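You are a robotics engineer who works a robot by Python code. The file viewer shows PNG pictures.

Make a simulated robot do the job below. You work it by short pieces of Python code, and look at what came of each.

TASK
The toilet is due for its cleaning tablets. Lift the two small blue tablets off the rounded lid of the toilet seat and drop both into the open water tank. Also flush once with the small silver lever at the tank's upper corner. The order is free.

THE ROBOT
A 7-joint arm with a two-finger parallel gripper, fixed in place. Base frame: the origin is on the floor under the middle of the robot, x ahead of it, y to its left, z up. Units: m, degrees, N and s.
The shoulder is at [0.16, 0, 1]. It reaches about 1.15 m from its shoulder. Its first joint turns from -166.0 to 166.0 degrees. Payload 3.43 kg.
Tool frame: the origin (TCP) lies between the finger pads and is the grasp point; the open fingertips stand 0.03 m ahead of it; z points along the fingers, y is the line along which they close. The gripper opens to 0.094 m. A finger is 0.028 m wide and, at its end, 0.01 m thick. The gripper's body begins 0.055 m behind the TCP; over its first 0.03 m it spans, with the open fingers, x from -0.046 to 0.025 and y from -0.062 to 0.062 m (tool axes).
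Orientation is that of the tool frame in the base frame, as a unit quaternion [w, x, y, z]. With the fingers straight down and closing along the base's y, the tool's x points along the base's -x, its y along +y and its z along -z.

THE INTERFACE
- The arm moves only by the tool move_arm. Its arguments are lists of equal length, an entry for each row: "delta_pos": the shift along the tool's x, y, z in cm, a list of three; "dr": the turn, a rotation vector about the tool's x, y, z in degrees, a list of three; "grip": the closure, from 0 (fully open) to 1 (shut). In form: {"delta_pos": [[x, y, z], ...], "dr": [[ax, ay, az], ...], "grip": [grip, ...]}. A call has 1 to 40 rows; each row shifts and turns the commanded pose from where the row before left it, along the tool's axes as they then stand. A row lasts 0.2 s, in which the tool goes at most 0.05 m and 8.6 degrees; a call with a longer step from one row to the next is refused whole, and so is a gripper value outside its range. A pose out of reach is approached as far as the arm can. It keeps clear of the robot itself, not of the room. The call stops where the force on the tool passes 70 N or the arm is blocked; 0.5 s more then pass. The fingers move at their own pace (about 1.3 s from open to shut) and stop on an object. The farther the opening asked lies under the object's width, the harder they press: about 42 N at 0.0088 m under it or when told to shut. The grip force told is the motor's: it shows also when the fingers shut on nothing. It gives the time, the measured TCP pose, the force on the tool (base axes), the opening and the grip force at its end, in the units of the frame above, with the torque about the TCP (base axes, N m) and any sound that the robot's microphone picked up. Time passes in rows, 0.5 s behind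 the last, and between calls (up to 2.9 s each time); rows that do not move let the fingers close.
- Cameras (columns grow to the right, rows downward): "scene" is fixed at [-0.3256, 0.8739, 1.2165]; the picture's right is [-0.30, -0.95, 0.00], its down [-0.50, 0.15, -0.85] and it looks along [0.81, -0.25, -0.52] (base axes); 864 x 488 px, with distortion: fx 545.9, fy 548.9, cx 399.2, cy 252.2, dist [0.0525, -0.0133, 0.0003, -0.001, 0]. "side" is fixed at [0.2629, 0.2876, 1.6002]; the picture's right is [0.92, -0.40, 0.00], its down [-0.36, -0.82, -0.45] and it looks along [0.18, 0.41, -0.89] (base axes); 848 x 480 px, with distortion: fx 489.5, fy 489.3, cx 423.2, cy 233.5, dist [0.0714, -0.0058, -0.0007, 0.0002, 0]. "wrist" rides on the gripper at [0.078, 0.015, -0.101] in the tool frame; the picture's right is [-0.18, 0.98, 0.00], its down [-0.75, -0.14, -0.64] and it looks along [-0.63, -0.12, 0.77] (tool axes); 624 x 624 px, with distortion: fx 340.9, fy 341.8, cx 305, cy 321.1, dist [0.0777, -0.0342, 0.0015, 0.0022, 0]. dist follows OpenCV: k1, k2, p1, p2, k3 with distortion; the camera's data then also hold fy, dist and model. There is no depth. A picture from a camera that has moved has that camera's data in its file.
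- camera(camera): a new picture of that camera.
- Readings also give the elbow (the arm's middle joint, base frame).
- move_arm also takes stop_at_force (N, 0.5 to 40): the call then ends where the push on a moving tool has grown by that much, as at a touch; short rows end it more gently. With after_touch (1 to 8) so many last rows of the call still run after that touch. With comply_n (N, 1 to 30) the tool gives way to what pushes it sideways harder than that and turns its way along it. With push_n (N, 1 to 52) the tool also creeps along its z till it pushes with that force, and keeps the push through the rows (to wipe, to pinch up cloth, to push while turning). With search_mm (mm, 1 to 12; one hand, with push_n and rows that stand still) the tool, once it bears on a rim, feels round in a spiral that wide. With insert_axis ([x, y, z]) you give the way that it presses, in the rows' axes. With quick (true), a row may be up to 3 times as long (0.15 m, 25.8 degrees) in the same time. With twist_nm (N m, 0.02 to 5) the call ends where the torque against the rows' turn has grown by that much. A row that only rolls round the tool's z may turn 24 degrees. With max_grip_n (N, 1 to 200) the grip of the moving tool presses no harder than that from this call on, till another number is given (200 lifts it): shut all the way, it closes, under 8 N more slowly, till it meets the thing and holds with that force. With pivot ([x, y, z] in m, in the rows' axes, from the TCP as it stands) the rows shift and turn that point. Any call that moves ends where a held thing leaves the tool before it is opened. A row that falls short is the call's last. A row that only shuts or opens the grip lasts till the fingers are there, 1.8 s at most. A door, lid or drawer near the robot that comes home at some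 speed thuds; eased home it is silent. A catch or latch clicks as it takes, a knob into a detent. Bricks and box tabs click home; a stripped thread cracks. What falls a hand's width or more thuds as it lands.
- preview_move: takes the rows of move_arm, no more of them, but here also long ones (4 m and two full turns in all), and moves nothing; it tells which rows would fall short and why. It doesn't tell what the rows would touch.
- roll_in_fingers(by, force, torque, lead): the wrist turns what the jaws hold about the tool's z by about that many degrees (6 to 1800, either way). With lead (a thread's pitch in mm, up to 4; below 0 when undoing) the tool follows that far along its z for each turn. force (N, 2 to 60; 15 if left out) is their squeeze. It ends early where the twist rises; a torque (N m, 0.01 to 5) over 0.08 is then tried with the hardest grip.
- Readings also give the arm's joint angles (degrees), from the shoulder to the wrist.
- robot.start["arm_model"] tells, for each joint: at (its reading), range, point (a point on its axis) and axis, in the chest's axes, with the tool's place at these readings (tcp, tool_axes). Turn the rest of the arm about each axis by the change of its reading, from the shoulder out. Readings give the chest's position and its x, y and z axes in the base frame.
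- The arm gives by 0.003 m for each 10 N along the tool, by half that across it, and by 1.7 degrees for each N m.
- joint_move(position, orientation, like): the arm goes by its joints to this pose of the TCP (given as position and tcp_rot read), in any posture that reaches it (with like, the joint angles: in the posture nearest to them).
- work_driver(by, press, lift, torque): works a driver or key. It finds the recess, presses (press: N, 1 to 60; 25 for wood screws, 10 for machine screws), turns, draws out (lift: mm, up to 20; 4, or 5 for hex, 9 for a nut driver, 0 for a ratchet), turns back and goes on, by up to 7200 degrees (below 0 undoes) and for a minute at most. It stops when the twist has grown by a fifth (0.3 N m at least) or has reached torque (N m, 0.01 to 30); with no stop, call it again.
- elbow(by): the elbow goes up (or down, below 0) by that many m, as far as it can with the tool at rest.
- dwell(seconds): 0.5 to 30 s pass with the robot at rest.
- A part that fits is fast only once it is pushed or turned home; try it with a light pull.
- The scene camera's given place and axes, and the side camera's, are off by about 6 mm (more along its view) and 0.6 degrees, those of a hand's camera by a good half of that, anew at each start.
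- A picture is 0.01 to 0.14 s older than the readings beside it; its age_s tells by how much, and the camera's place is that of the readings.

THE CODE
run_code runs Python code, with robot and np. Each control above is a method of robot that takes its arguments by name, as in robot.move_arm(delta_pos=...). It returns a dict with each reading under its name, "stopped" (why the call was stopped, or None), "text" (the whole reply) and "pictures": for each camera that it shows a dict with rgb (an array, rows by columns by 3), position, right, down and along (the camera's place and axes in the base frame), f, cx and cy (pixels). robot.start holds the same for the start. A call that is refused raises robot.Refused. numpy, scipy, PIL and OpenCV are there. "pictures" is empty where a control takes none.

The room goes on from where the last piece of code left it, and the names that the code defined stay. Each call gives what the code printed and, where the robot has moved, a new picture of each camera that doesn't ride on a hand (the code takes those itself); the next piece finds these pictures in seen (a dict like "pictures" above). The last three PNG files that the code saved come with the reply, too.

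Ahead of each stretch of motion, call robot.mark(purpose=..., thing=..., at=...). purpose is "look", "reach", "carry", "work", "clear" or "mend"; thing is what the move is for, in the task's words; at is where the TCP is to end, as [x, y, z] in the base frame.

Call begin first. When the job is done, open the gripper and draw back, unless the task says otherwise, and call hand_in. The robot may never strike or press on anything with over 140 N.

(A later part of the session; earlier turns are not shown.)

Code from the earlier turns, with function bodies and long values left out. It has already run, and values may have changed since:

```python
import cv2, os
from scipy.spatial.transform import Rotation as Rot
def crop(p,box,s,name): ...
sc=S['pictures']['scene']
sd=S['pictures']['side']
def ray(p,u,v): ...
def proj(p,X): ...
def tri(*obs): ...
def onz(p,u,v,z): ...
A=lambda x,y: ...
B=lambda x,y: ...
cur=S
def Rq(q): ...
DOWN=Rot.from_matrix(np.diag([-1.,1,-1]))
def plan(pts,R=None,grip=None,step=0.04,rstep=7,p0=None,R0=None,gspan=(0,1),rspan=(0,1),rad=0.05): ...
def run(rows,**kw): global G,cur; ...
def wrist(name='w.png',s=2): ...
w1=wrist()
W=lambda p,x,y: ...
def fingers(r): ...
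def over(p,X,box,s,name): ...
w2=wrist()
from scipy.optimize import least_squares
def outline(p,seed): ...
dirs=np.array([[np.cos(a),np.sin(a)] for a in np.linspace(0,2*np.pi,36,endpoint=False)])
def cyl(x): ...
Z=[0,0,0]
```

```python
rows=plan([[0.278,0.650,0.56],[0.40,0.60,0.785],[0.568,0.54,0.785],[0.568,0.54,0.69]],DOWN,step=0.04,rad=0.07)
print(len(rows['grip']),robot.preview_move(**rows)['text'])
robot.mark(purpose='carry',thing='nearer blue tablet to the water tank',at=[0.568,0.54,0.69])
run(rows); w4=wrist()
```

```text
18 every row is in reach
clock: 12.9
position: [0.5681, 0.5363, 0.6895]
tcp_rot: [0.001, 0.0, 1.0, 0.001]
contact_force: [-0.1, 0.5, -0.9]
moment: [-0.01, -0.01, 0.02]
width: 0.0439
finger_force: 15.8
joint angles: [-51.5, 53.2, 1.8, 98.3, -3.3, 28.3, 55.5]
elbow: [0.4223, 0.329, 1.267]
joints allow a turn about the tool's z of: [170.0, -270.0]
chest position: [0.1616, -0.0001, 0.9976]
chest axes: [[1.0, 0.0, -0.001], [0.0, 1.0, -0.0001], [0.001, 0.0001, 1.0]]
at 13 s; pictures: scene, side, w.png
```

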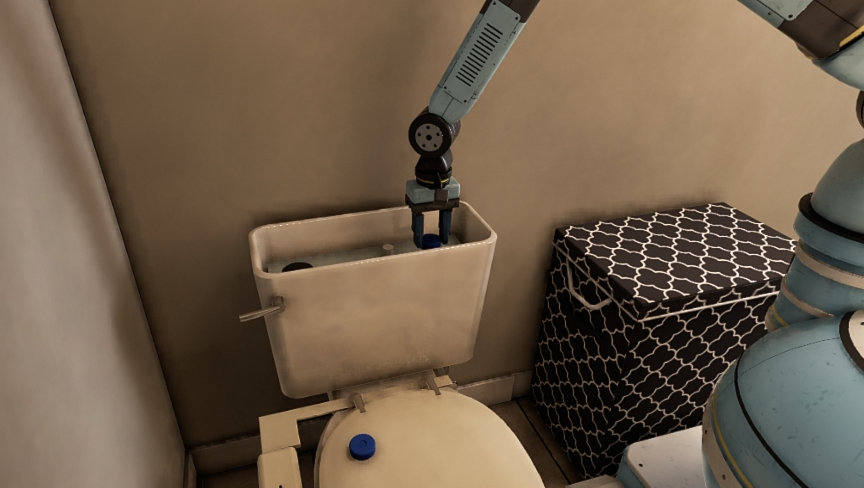

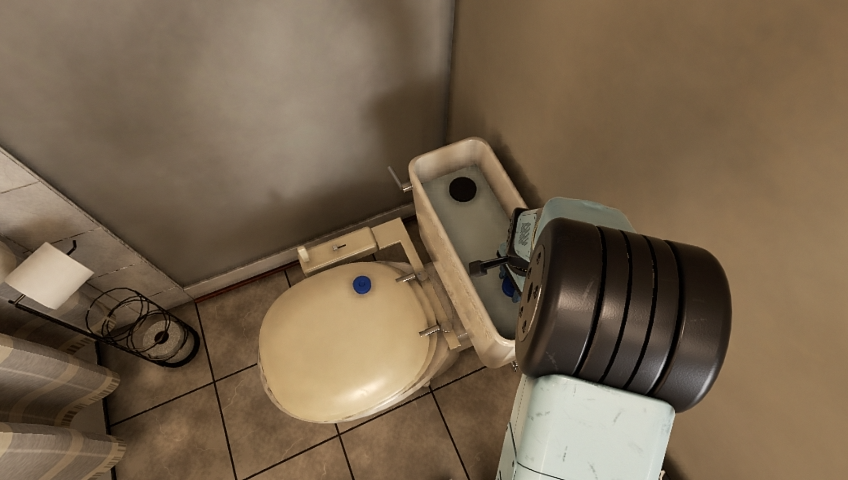

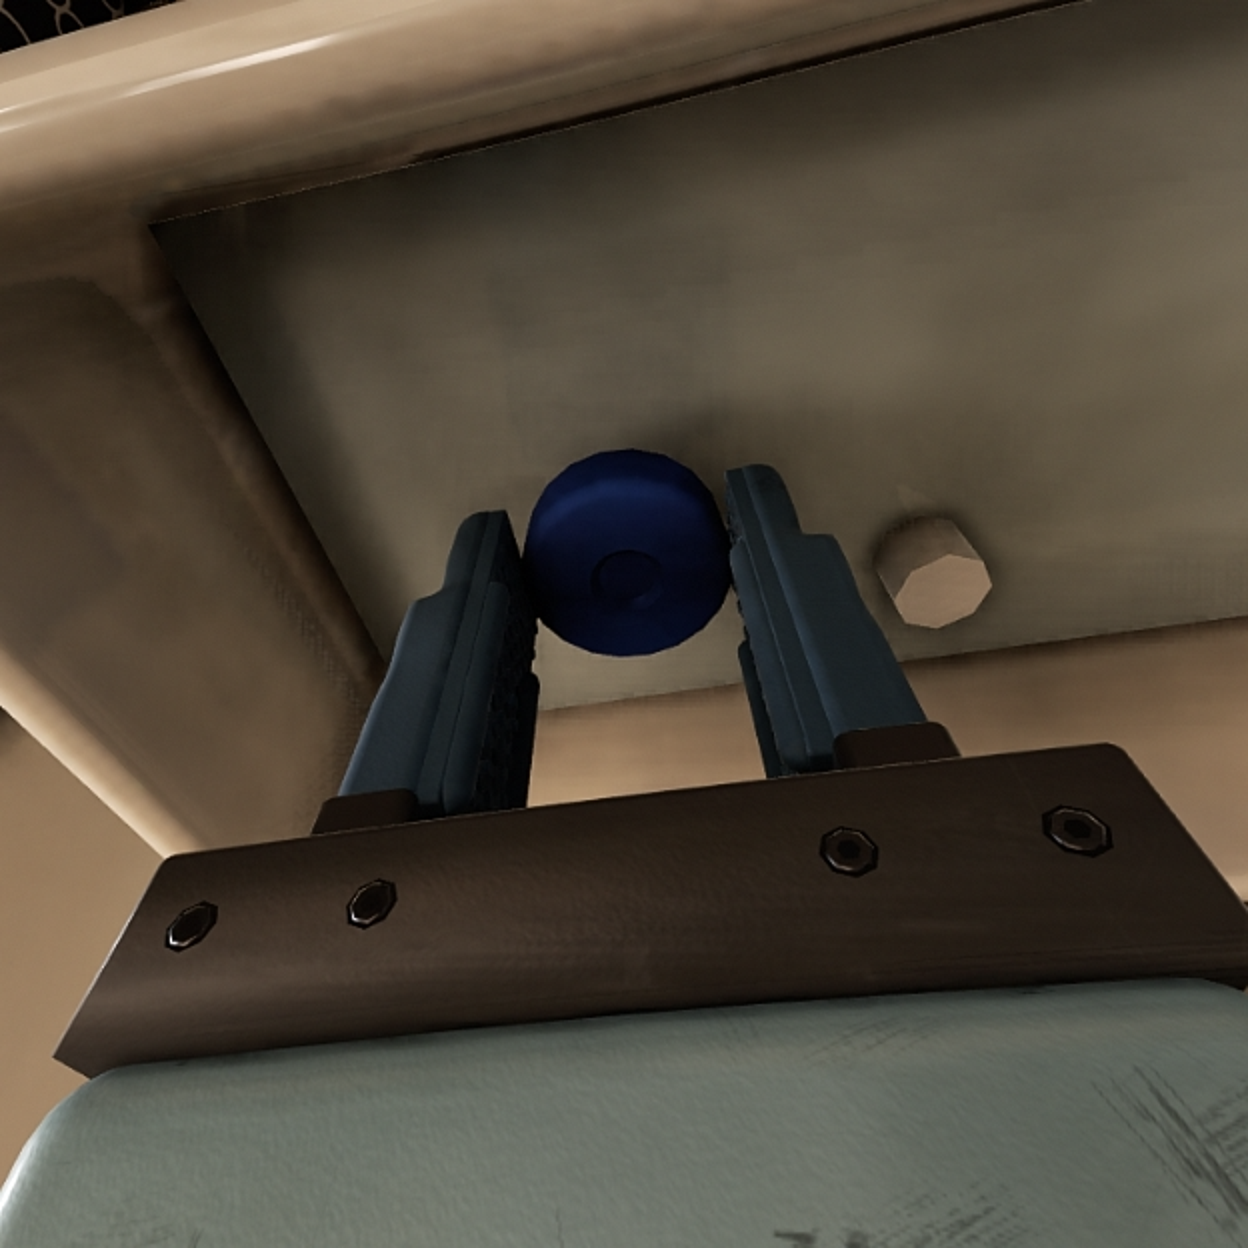

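```python
robot.mark(purpose='clear',thing='nearer blue tablet, dropped into the tank',at=[0.568,0.537,0.69])
run(dict(delta_pos=[Z],dr=[Z],grip=[0.22])); w5=wrist(s=1)
```

```text
clock: 13.9
position: [0.5679, 0.5366, 0.69]
tcp_rot: [0.001, 0.0, 1.0, 0.001]
contact_force: [0.7, -0.2, 0.3]
mean force: [0.06, -0.33, -0.12]
moment: [-0.02, 0.0, 0.03]
width: 0.073
finger_force: 0.1
joint angles: [-51.5, 53.2, 1.9, 98.3, -3.2, 28.4, 55.5]
elbow: [0.4223, 0.329, 1.267]
joints allow a turn about the tool's z of: [170.0, -270.0]
chest position: [0.1616, -0.0001, 0.9976]
chest axes: [[1.0, 0.0, -0.001], [0.0, 1.0, -0.0001], [0.001, 0.0001, 1.0]]
heard: thud
at 14 s; pictures: scene, side, w.png
```

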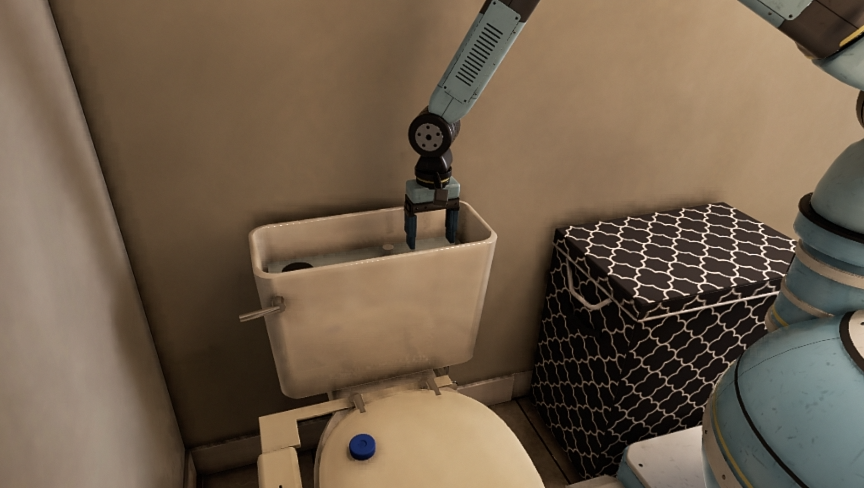

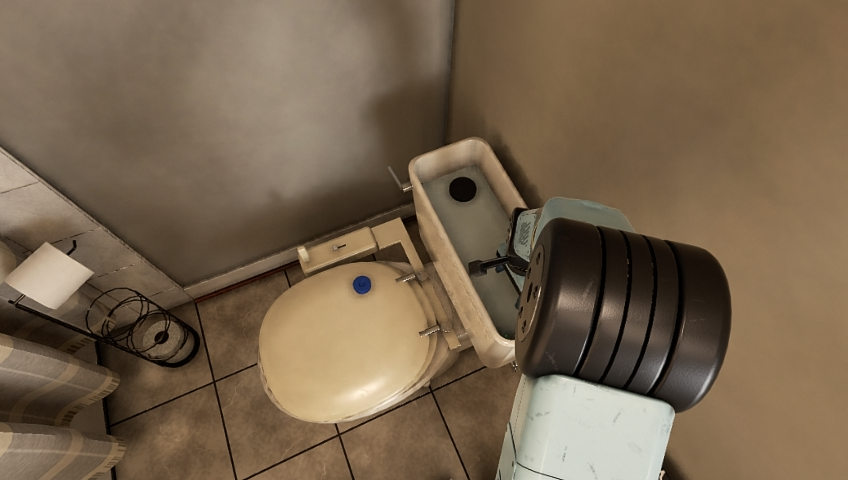

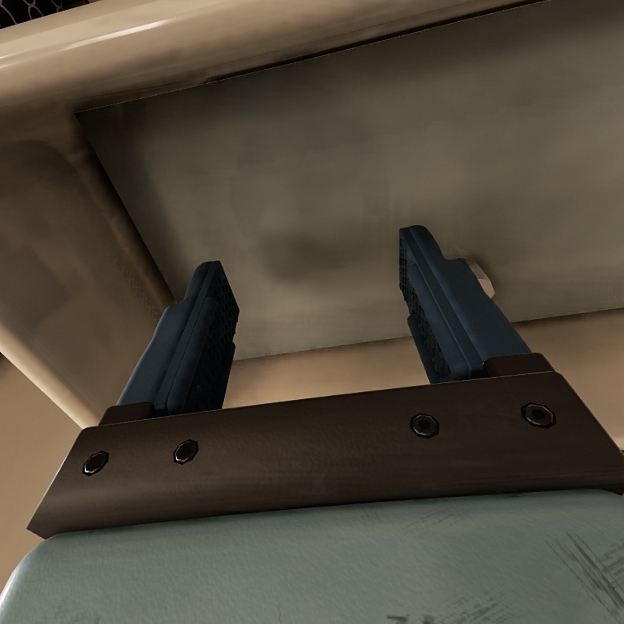

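```python
rows=plan([[0.568,0.537,0.78],[0.41,0.66,0.78],[0.296,0.751,0.59],[0.296,0.751,0.505]],DOWN,R0=DOWN,step=0.045,rad=0.07)
print(len(rows['grip']),robot.preview_move(**rows)['text'])
robot.mark(purpose='reach',thing='second blue tablet',at=[0.296,0.751,0.471])
run(rows); w6=wrist()
```

```text
16 every row is in reach
clock: 17.7
position: [0.2976, 0.7527, 0.5058]
tcp_rot: [0.001, 0.001, 1.0, 0.0]
contact_force: [-0.3, -0.4, 0.9]
moment: [-0.02, 0.02, -0.01]
width: 0.073
finger_force: 0.0
joint angles: [-79.6, 77.6, 0.3, 70.6, -0.9, 31.8, 80.5]
elbow: [0.2493, 0.4888, 1.0631]
joints allow a turn about the tool's z of: [120.0, -290.0]
chest position: [0.1614, -0.0001, 0.9976]
chest axes: [[1.0, 0.0, -0.0008], [0.0, 1.0, -0.0001], [0.0008, 0.0001, 1.0]]
at 18 s; pictures: scene, side, w.png
```

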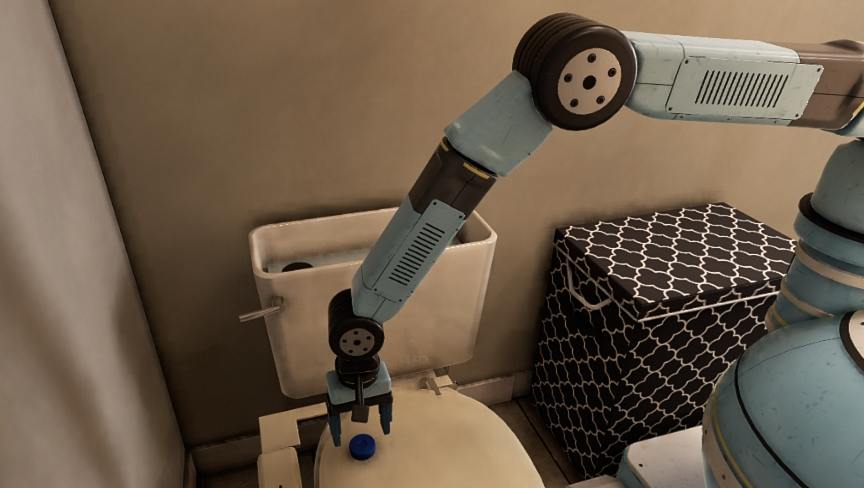

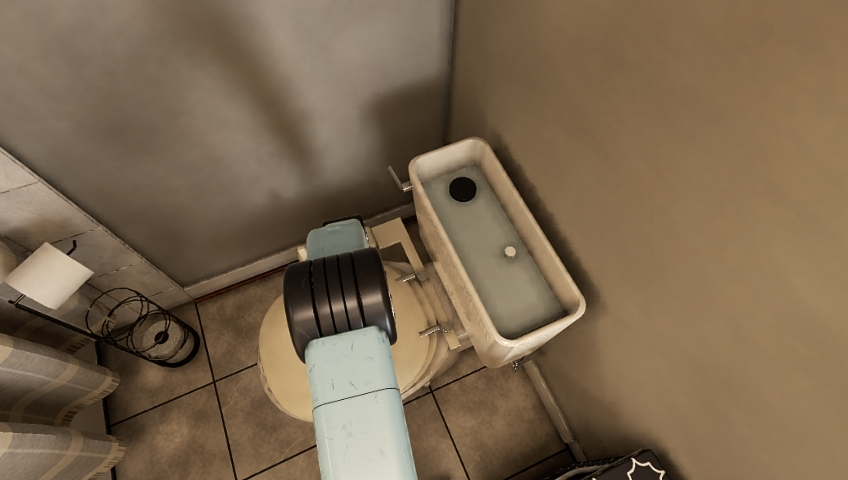

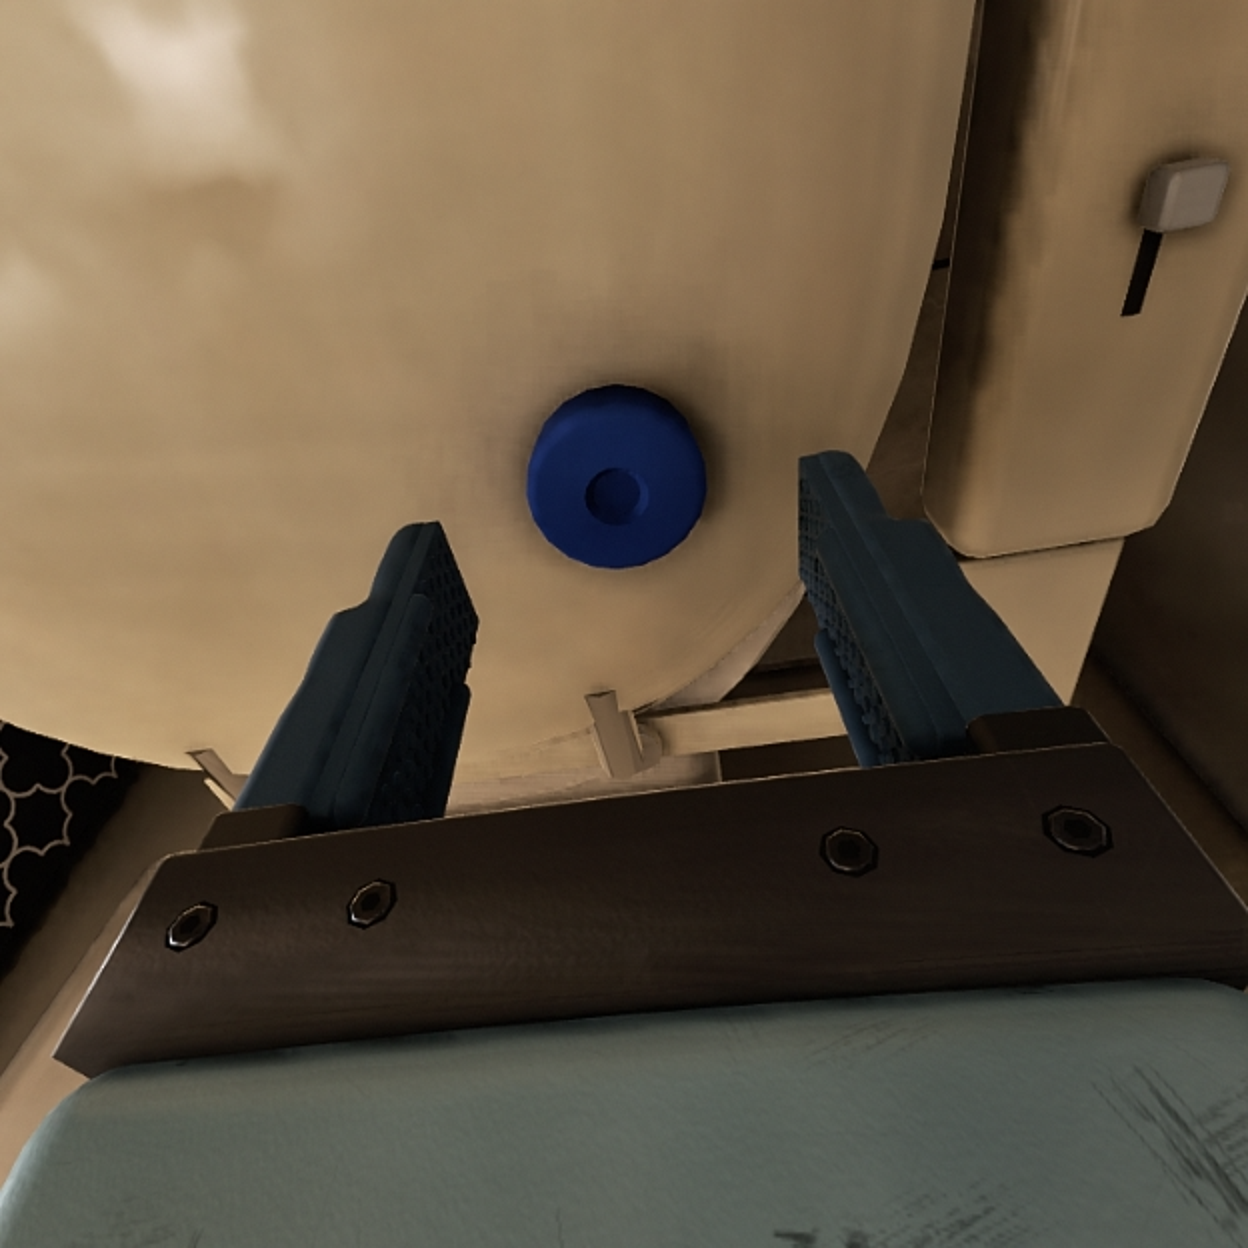

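```python
X,e=tri(W(w1,966,431),W(w2,1115,583),W(w6,616,496));print(X,e)
assert np.linalg.norm(X-[0.297,0.751,0.453])<0.005
rows=plan([[X[0]-0.002,X[1]+0.0005,0.471]],DOWN,R0=DOWN,step=0.015)
for k,v in (('delta_pos',Z),('dr',Z),('grip',1.0)): rows[k].append(v)
run(rows,max_grip_n=18); w7=wrist(s=1)
```

```text
[0.2986 0.7518 0.4513] [0.0009, 0.0007, 0.0008]
clock: 21.0
position: [0.2967, 0.7512, 0.4713]
tcp_rot: [-0.002, 0.002, 1.0, 0.0]
contact_force: [-0.8, 0.9, 2.3]
moment: [0.02, 0.01, 0.01]
width: 0.0438
finger_force: 14.9
joint angles: [-79.5, 81.2, 0.5, 67.6, -0.6, 31.1, 80.2]
elbow: [0.249, 0.4927, 1.0362]
joints allow a turn about the tool's z of: [120.0, -290.0]
chest position: [0.1614, -0.0001, 0.9976]
chest axes: [[1.0, 0.0, -0.0008], [0.0, 1.0, -0.0001], [0.0008, 0.0001, 1.0]]
at 21 s; pictures: scene, side, w.png
```

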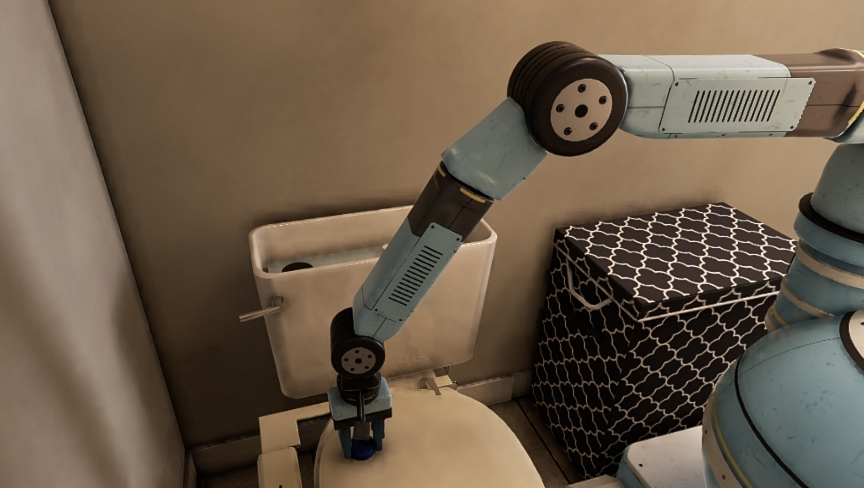

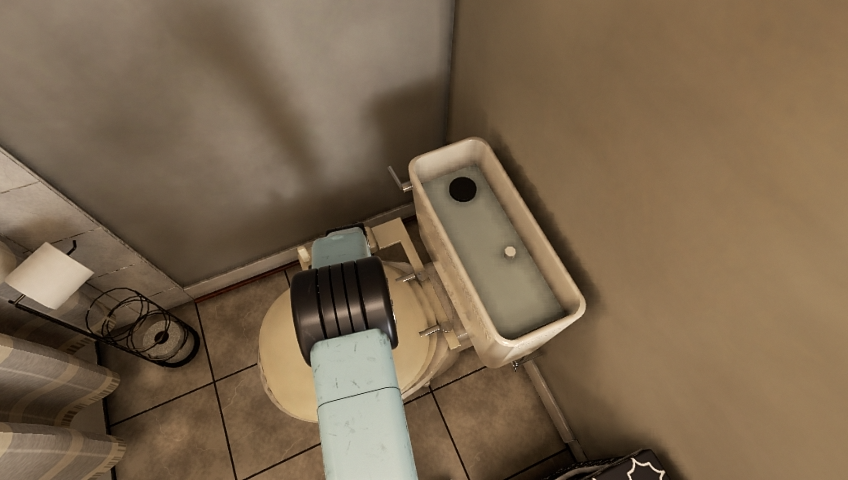

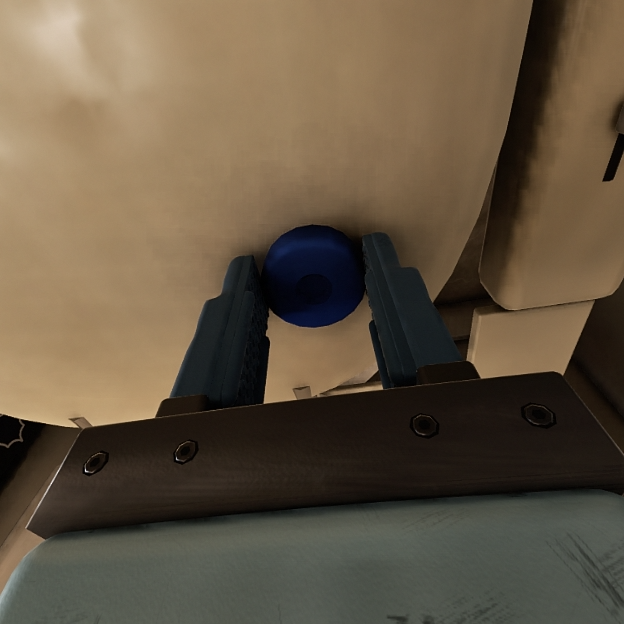

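```python
rows=plan([[0.298,0.750,0.56],[0.40,0.725,0.785],[0.568,0.695,0.785],[0.568,0.695,0.685]],DOWN,R0=DOWN,step=0.04,rad=0.07)
t=robot.preview_move(**rows)['text'];print(t);assert 'every row' in t
robot.mark(purpose='carry',thing='second blue tablet to the water tank',at=[0.568,0.695,0.685])
run(rows); w8=wrist(s=1)
```

```text
every row is in reach
clock: 25.0
position: [0.5668, 0.6956, 0.6828]
tcp_rot: [-0.002, 0.002, 1.0, 0.0]
contact_force: [1.2, 0.1, -1.1]
moment: [-0.03, 0.01, 0.03]
width: 0.0438
finger_force: 15.4
joint angles: [-59.2, 64.3, 0.8, 71.7, -0.9, 44.2, 60.3]
elbow: [0.3981, 0.4006, 1.1791]
joints allow a turn about the tool's z of: [140.0, -270.0]
chest position: [0.1616, -0.0001, 0.9976]
chest axes: [[1.0, 0.0, -0.001], [0.0, 1.0, -0.0001], [0.001, 0.0001, 1.0]]
at 25 s; pictures: scene, side, w.png
```

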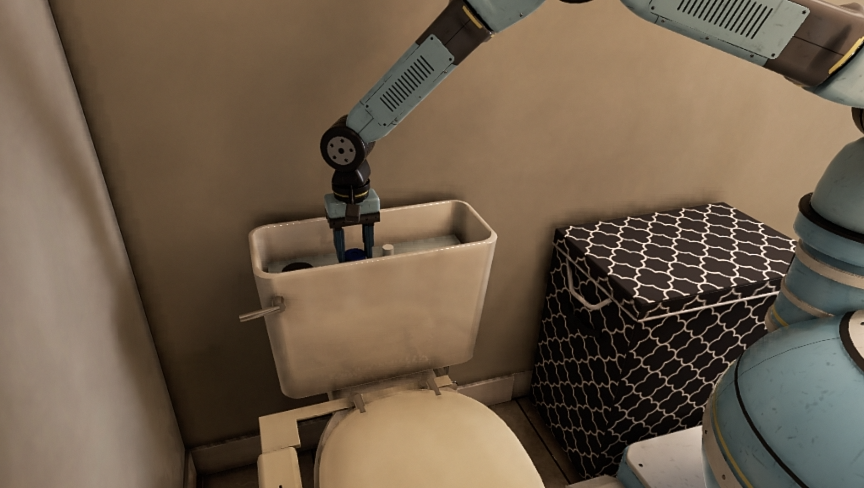

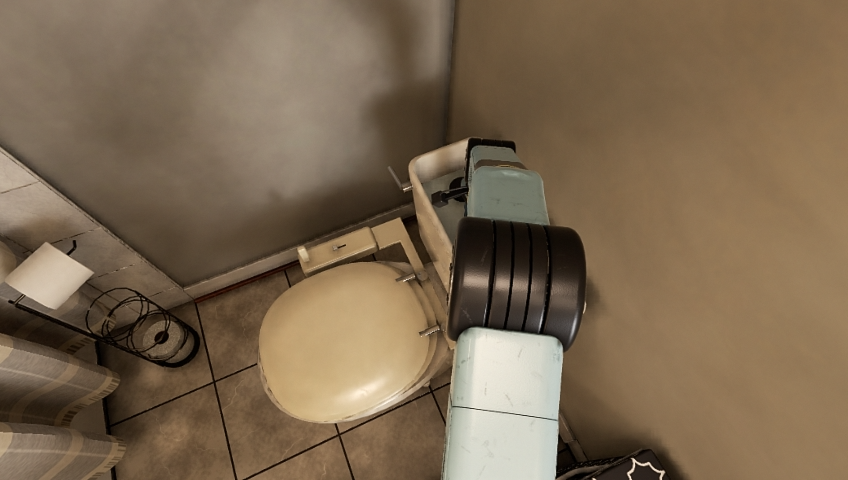

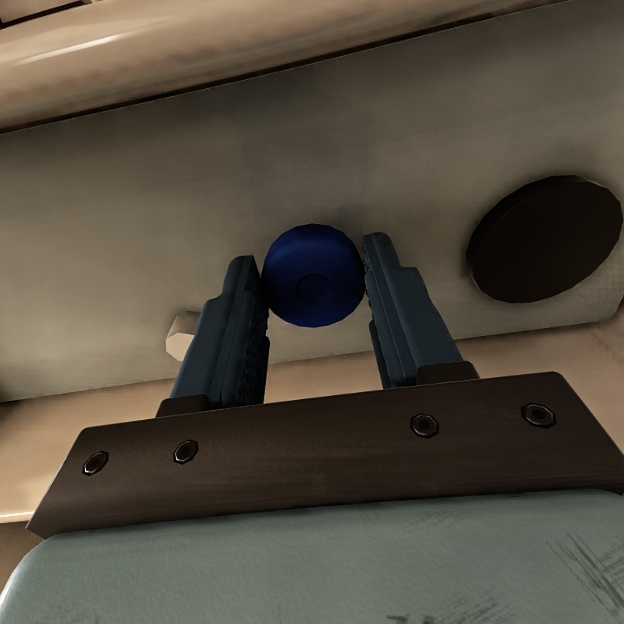

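```python
robot.mark(purpose='clear',thing='second blue tablet, dropped into the tank',at=[0.567,0.696,0.683])
run(dict(delta_pos=[Z],dr=[Z],grip=[0.33])); w9=wrist(s=1)
print('left wall foot',onz(sd,195,301,0),onz(sd,295,265,0))
print('front rim',[onz(*B(*q),0.695) for q in [(357,200),(372,245),(520,520),(690,840),(420,135)]])
RL=Rot.from_euler('x',15,degrees=True)*Rot.from_euler('y',-25,degrees=True)*DOWN
print(RL.as_matrix())
EDGE=np.array([0,-0.008,0.03])
tcp_for=lambda c:np.array(c)-RL.apply(EDGE)
pre=tcp_for([0.449,0.903,0.69]);print(pre)
rows=plan([[0.565,0.70,0.775],[0.44,0.85,0.785],pre],RL,grip=1.0,step=0.04,rad=0.06,rspan=(0.15,0.9),gspan=(0.15,0.8))
print(len(rows['grip']),robot.preview_move(**rows)['text'])
r2=plan([[0.565,0.70,0.775],[0.44,0.85,0.785],pre,tcp_for([0.449,0.89,0.61])],RL,grip=1.0,step=0.04,rspan=(0.1,0.7));print(robot.preview_move(**r2)['text'])
low=tcp_for([0.449,0.89,0.612])
print(np.array([low+RL.apply([x,y,z]) for x in(-.046,) for y in(-.062,.062) for z in(-.055,-.085)]))
crop(sc,(225,270,315,340),12,'a.png');crop(sd,(370,140,450,210),12,'b.png')
```

```text
clock: 25.5
position: [0.5663, 0.6956, 0.6833]
tcp_rot: [0.001, 0.001, 1.0, -0.002]
contact_force: [0.0, -1.2, -1.0]
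mean force: [-0.16, -0.1, -0.07]
moment: [-0.02, -0.02, 0.0]
width: 0.0631
finger_force: 0.0
joint angles: [-59.6, 64.2, 0.5, 71.8, -1.1, 44.0, 60.6]
elbow: [0.3954, 0.403, 1.1812]
joints allow a turn about the tool's z of: [140.0, -270.0]
chest position: [0.1616, -0.0001, 0.9976]
chest axes: [[1.0, 0.0, -0.001], [0.0, 1.0, -0.0001], [0.001, 0.0001, 1.0]]
heard: thud
left wall foot [-0.2233  1.1006 -0.    ] [0.1199 1.0941 0.    ]
front rim [array([0.4788, 0.8649, 0.695 ]), array([0.4749, 0.8345, 0.695 ]), array([0.4795, 0.6517, 0.695 ]), array([0.4829, 0.4697, 0.695 ]), array([0.5283, 0.8912, 0.695 ])]
[[-0.9063 -0.      0.4226]
 [ 0.1094  0.9659  0.2346]
 [-0.4082  0.2588 -0.8754]]
[0.4363 0.9037 0.7183]
12 every row is in reach
every row is in reach
[[0.4548 0.8129 0.6912]
 [0.4421 0.8058 0.7175]
 [0.4548 0.9326 0.7233]
 [0.4421 0.9256 0.7496]]
at 26 s; pictures: scene, side, w.png, a.png, b.png
```

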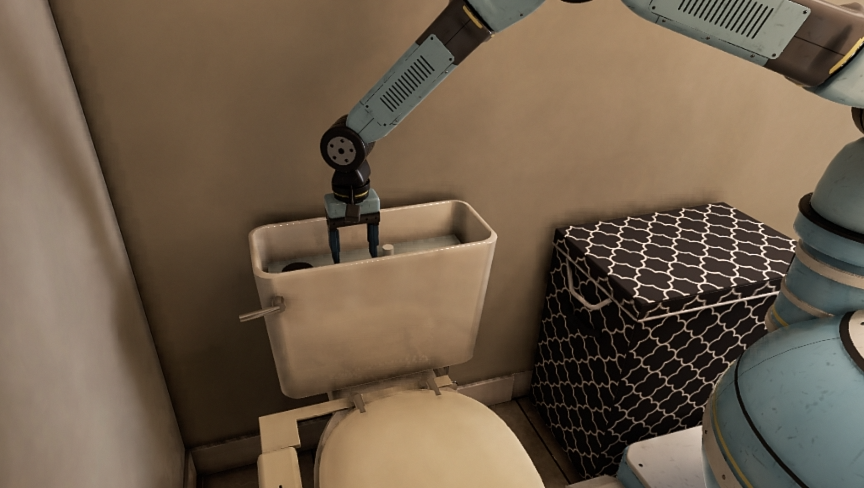

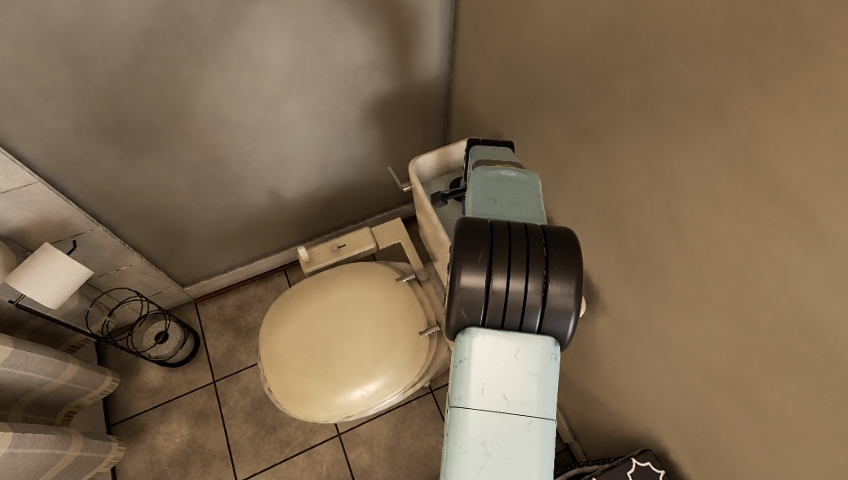

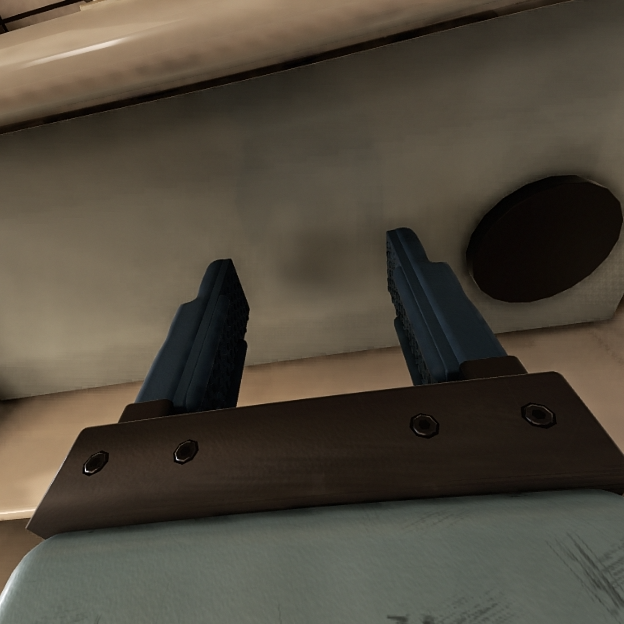

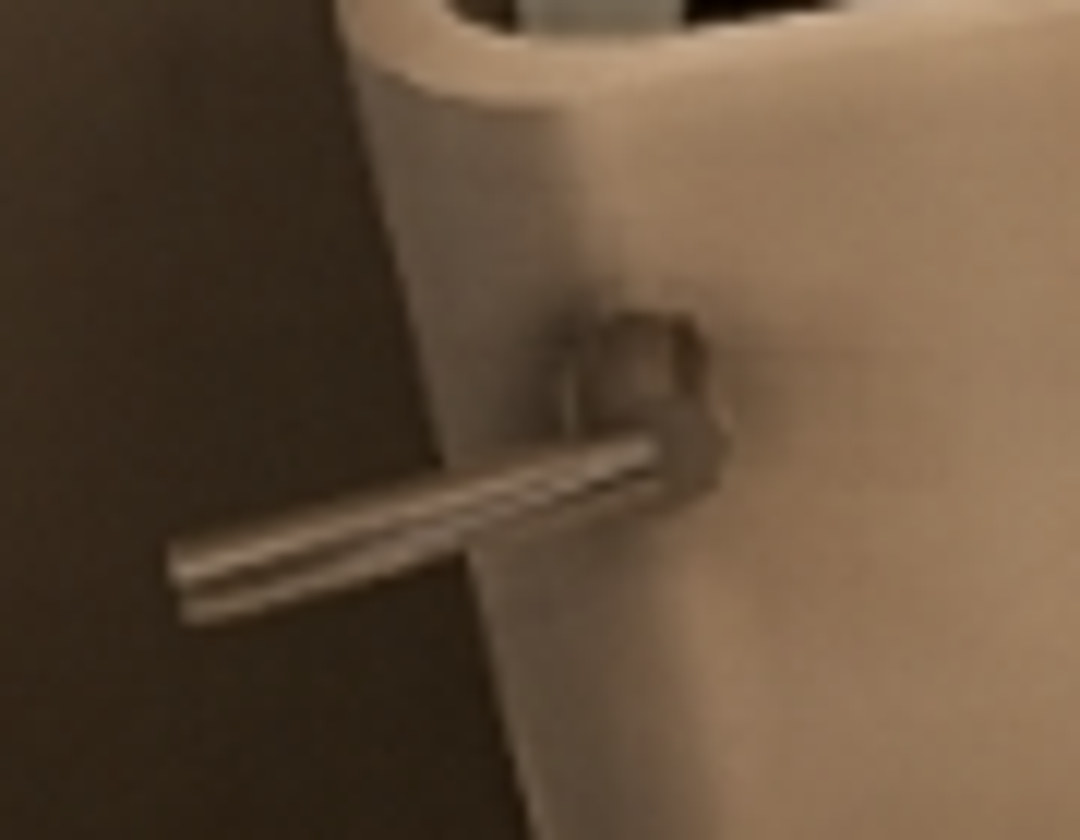

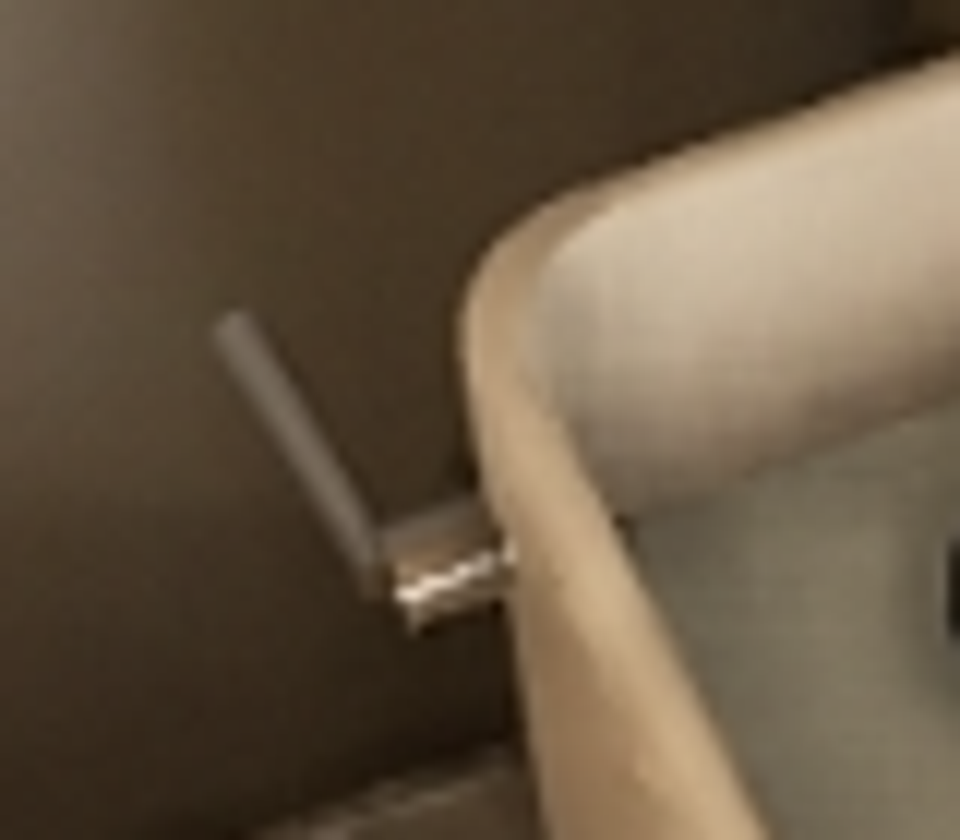

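```python
RL=Rot.from_euler('x',12,degrees=True)*Rot.from_euler('y',-22,degrees=True)*DOWN
pre=tcp_for([0.449,0.903,0.68])
r2=plan([[0.565,0.70,0.775],[0.44,0.85,0.785],pre,tcp_for([0.449,0.89,0.61])],RL,R0=DOWN,grip=1.0,step=0.04,rspan=(0.1,0.7));t=robot.preview_move(**r2)['text'];print(t);assert 'every row' in t
rows=plan([[0.565,0.70,0.775],[0.44,0.85,0.785],pre],RL,R0=DOWN,grip=1.0,step=0.04,rad=0.06,rspan=(0.15,0.9),gspan=(0.15,0.8))
robot.mark(purpose='reach',thing='silver flush lever',at=pre.tolist())
run(rows); w10=wrist()
s10=robot.camera(camera='scene')['pictures']['scene']
over(s10,fingers(cur),(200,240,320,350),9,'a.png')
```

```text
every row is in reach
clock: 28.6
position: [0.4384, 0.9051, 0.7095]
tcp_rot: [0.19, 0.022, 0.976, 0.101]
contact_force: [-0.2, 0.2, 0.3]
moment: [0.01, 0.01, 0.01]
width: 0.0151
finger_force: 0.1
joint angles: [-82.4, 75.0, -14.3, 47.4, -8.6, 43.4, 88.6]
elbow: [0.2393, 0.4885, 1.0895]
joints allow a turn about the tool's z of: [100.0, -280.0]
chest position: [0.1614, -0.0001, 0.9976]
chest axes: [[1.0, 0.0, -0.0008], [0.0, 1.0, -0.0001], [0.0008, 0.0001, 1.0]]
at 29 s; pictures: scene, side, w.png, a.png
```

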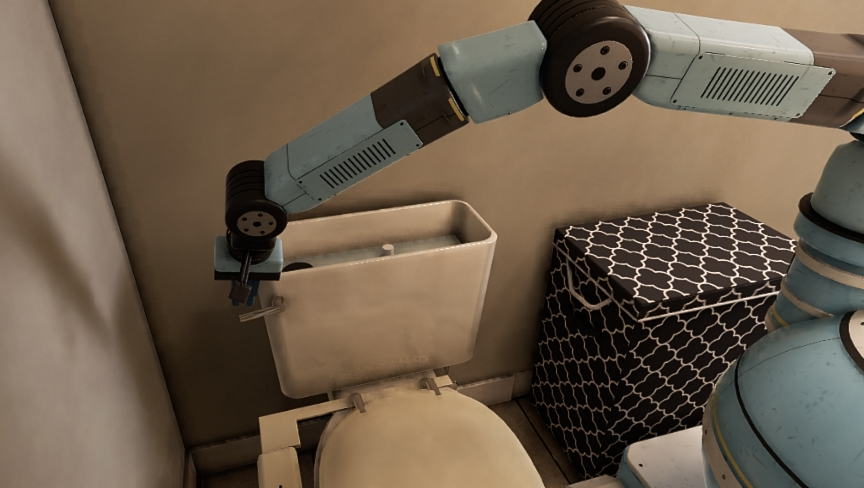

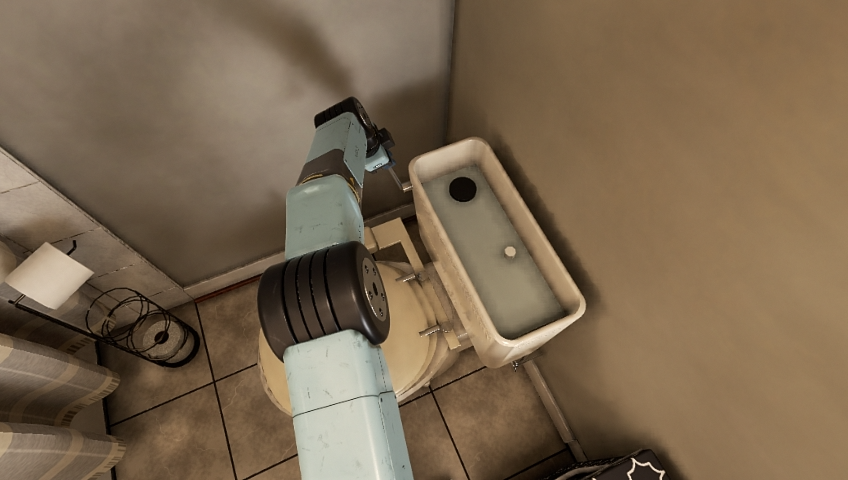

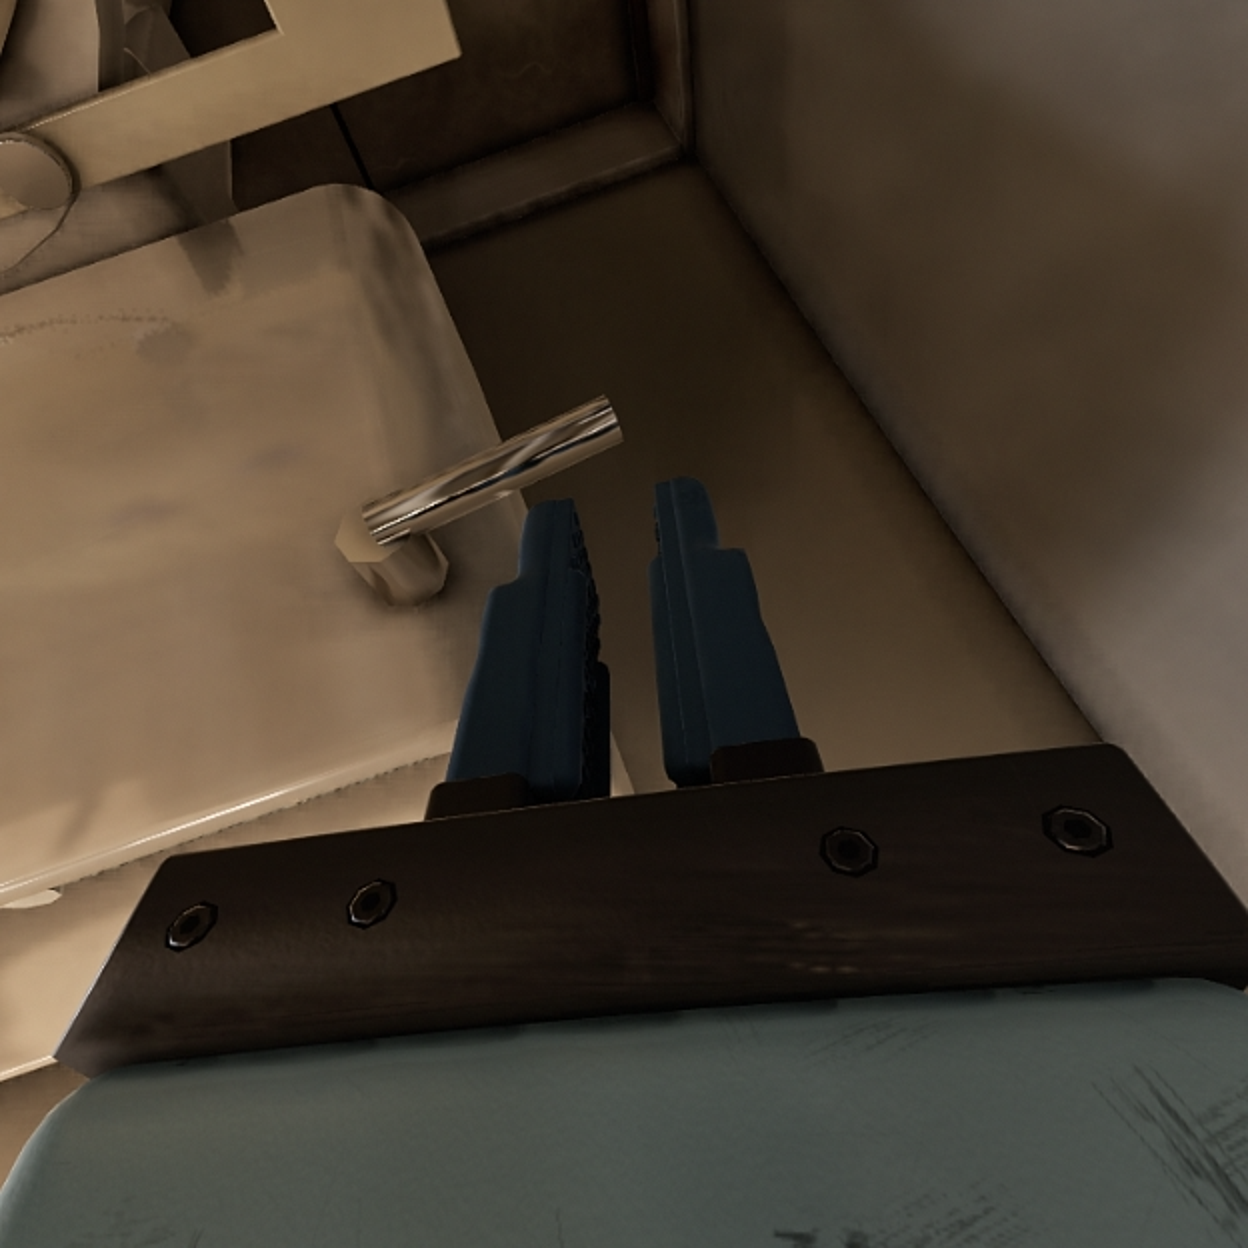

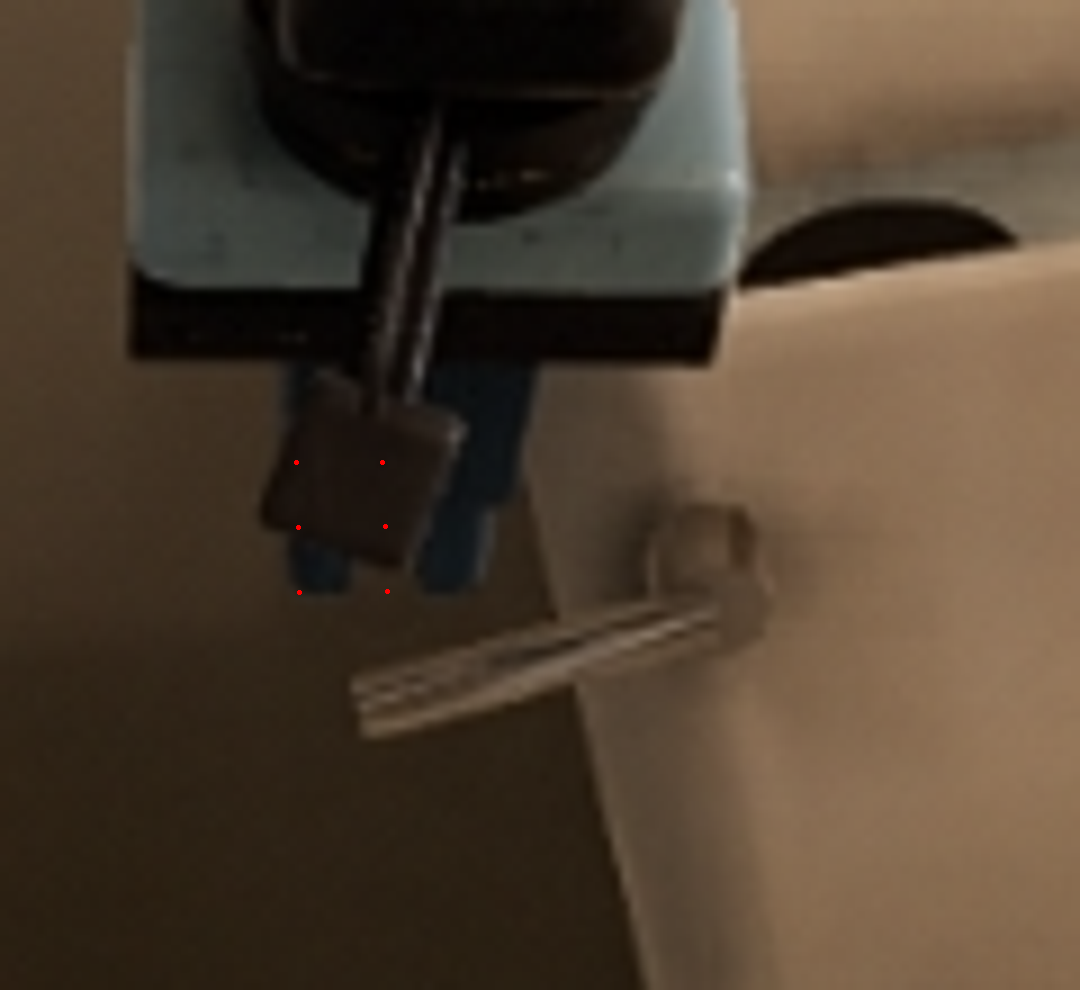

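```python
a=lambda x,y:(sc,225+x/12-.5-4.3,270+y/12-.5)
b=lambda x,y:(sd,370+x/12-.5,140+y/12-.5)
for n,p,q,r in [('tip',(175,585),(228,318),(614,418)),('root',(660,462),(378,590),(371,526))]:
    print(n,tri(a(*p),b(*q),W(w10,*r)),tri(a(*p),b(*q),W(w10,r[0]-6,r[1]-11)),tri(a(*p),b(*q)))
print(fingers(cur))
sd10=robot.camera(camera='side')['pictures']['side']
over(sd10,fingers(cur),(350,120,450,210),10,'b.png')
wrist(s=1);
```

```text
tip (array([0.4499, 0.9215, 0.6457]), [0.0024, 0.0024, 0.0014]) (array([0.4493, 0.9214, 0.6448]), [0.0014, 0.0032, 0.0019]) (array([0.4499, 0.9224, 0.6447]), [0.0023, 0.0023])
root (array([0.4539, 0.8537, 0.6478]), [0.0016, 0.0003, 0.0018]) (array([0.4533, 0.8537, 0.6468]), [0.0005, 0.0007, 0.0004]) (array([0.4536, 0.8541, 0.6464]), [0.0005, 0.0005])
[[0.4626 0.9022 0.6859]
 [0.4496 0.9034 0.6807]
 [0.4367 0.9045 0.6756]
 [0.4627 0.917  0.689 ]
 [0.4497 0.9182 0.6838]
 [0.4367 0.9193 0.6787]]
at 29 s; pictures: b.png, w.png
```

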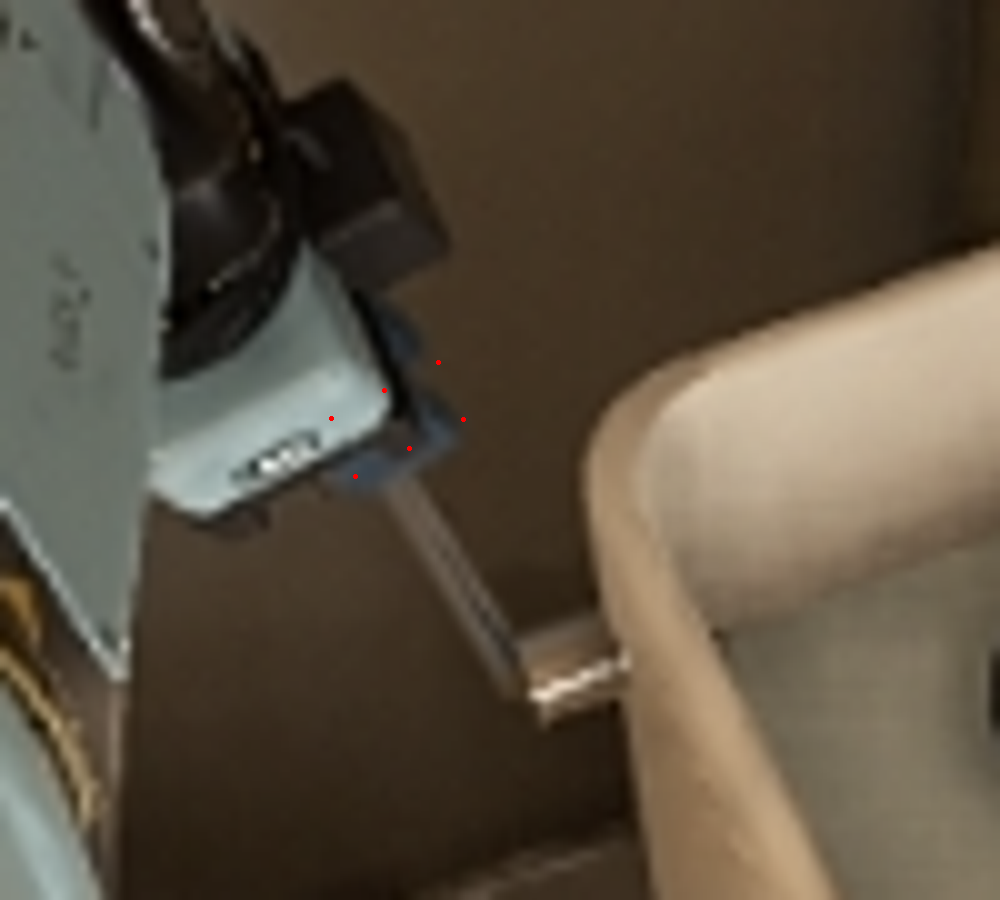

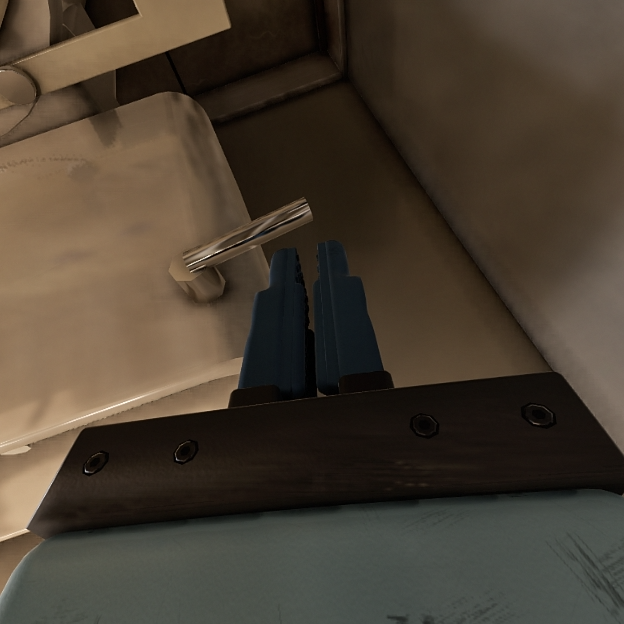

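```python
PIV=np.array([0.450,0.8535,0.647])
arc=lambda d:tcp_for(PIV+Rot.from_euler('x',-d,degrees=True).apply([0,0.051,0.005]))
pts=[arc(d) for d in range(0,51,5)]
rows=plan(pts,RL,R0=RL,grip=1.0,step=0.005,rad=0.003)
t=robot.preview_move(**rows)['text'];print(len(rows['grip']),t);assert 'every row' in t
robot.mark(purpose='work',thing='silver flush lever',at=arc(35).tolist())
run(rows,stop_at_force=10,max_grip_n=200); w11=wrist()
e=cur['position']+Rq(cur['tcp_rot']).apply(EDGE)-PIV;print(e,np.degrees(np.arctan2(-e[2],e[1]))+5.6)
s11=robot.camera(camera='scene')['pictures']['scene'];crop(s11,(200,240,320,370),8,'a.png')
```

```text
18 every row is in reach
clock: 33.0
position: [0.4383, 0.8987, 0.6471]
tcp_rot: [0.189, 0.02, 0.976, 0.106]
contact_force: [0.1, 2.9, 4.8]
moment: [0.09, -0.1, 0.09]
width: 0.0
finger_force: 32.6
joint angles: [-82.4, 79.2, -14.8, 47.2, -8.7, 38.9, 89.8]
elbow: [0.2372, 0.4906, 1.0517]
joints allow a turn about the tool's z of: [100.0, -280.0]
chest position: [0.1614, -0.0001, 0.9976]
chest axes: [[1.0, 0.0, -0.0008], [0.0, 1.0, 0.0], [0.0008, 0.0, 1.0]]
heard: thud
stopped in row 18: the force on the tool changed by as much as was asked; the commanded pose now lies on the row's line, as far along as the tool got
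[-0.0005  0.0434 -0.0288] 39.18644822516886
at 34 s; pictures: scene, side, w.png, a.png
```

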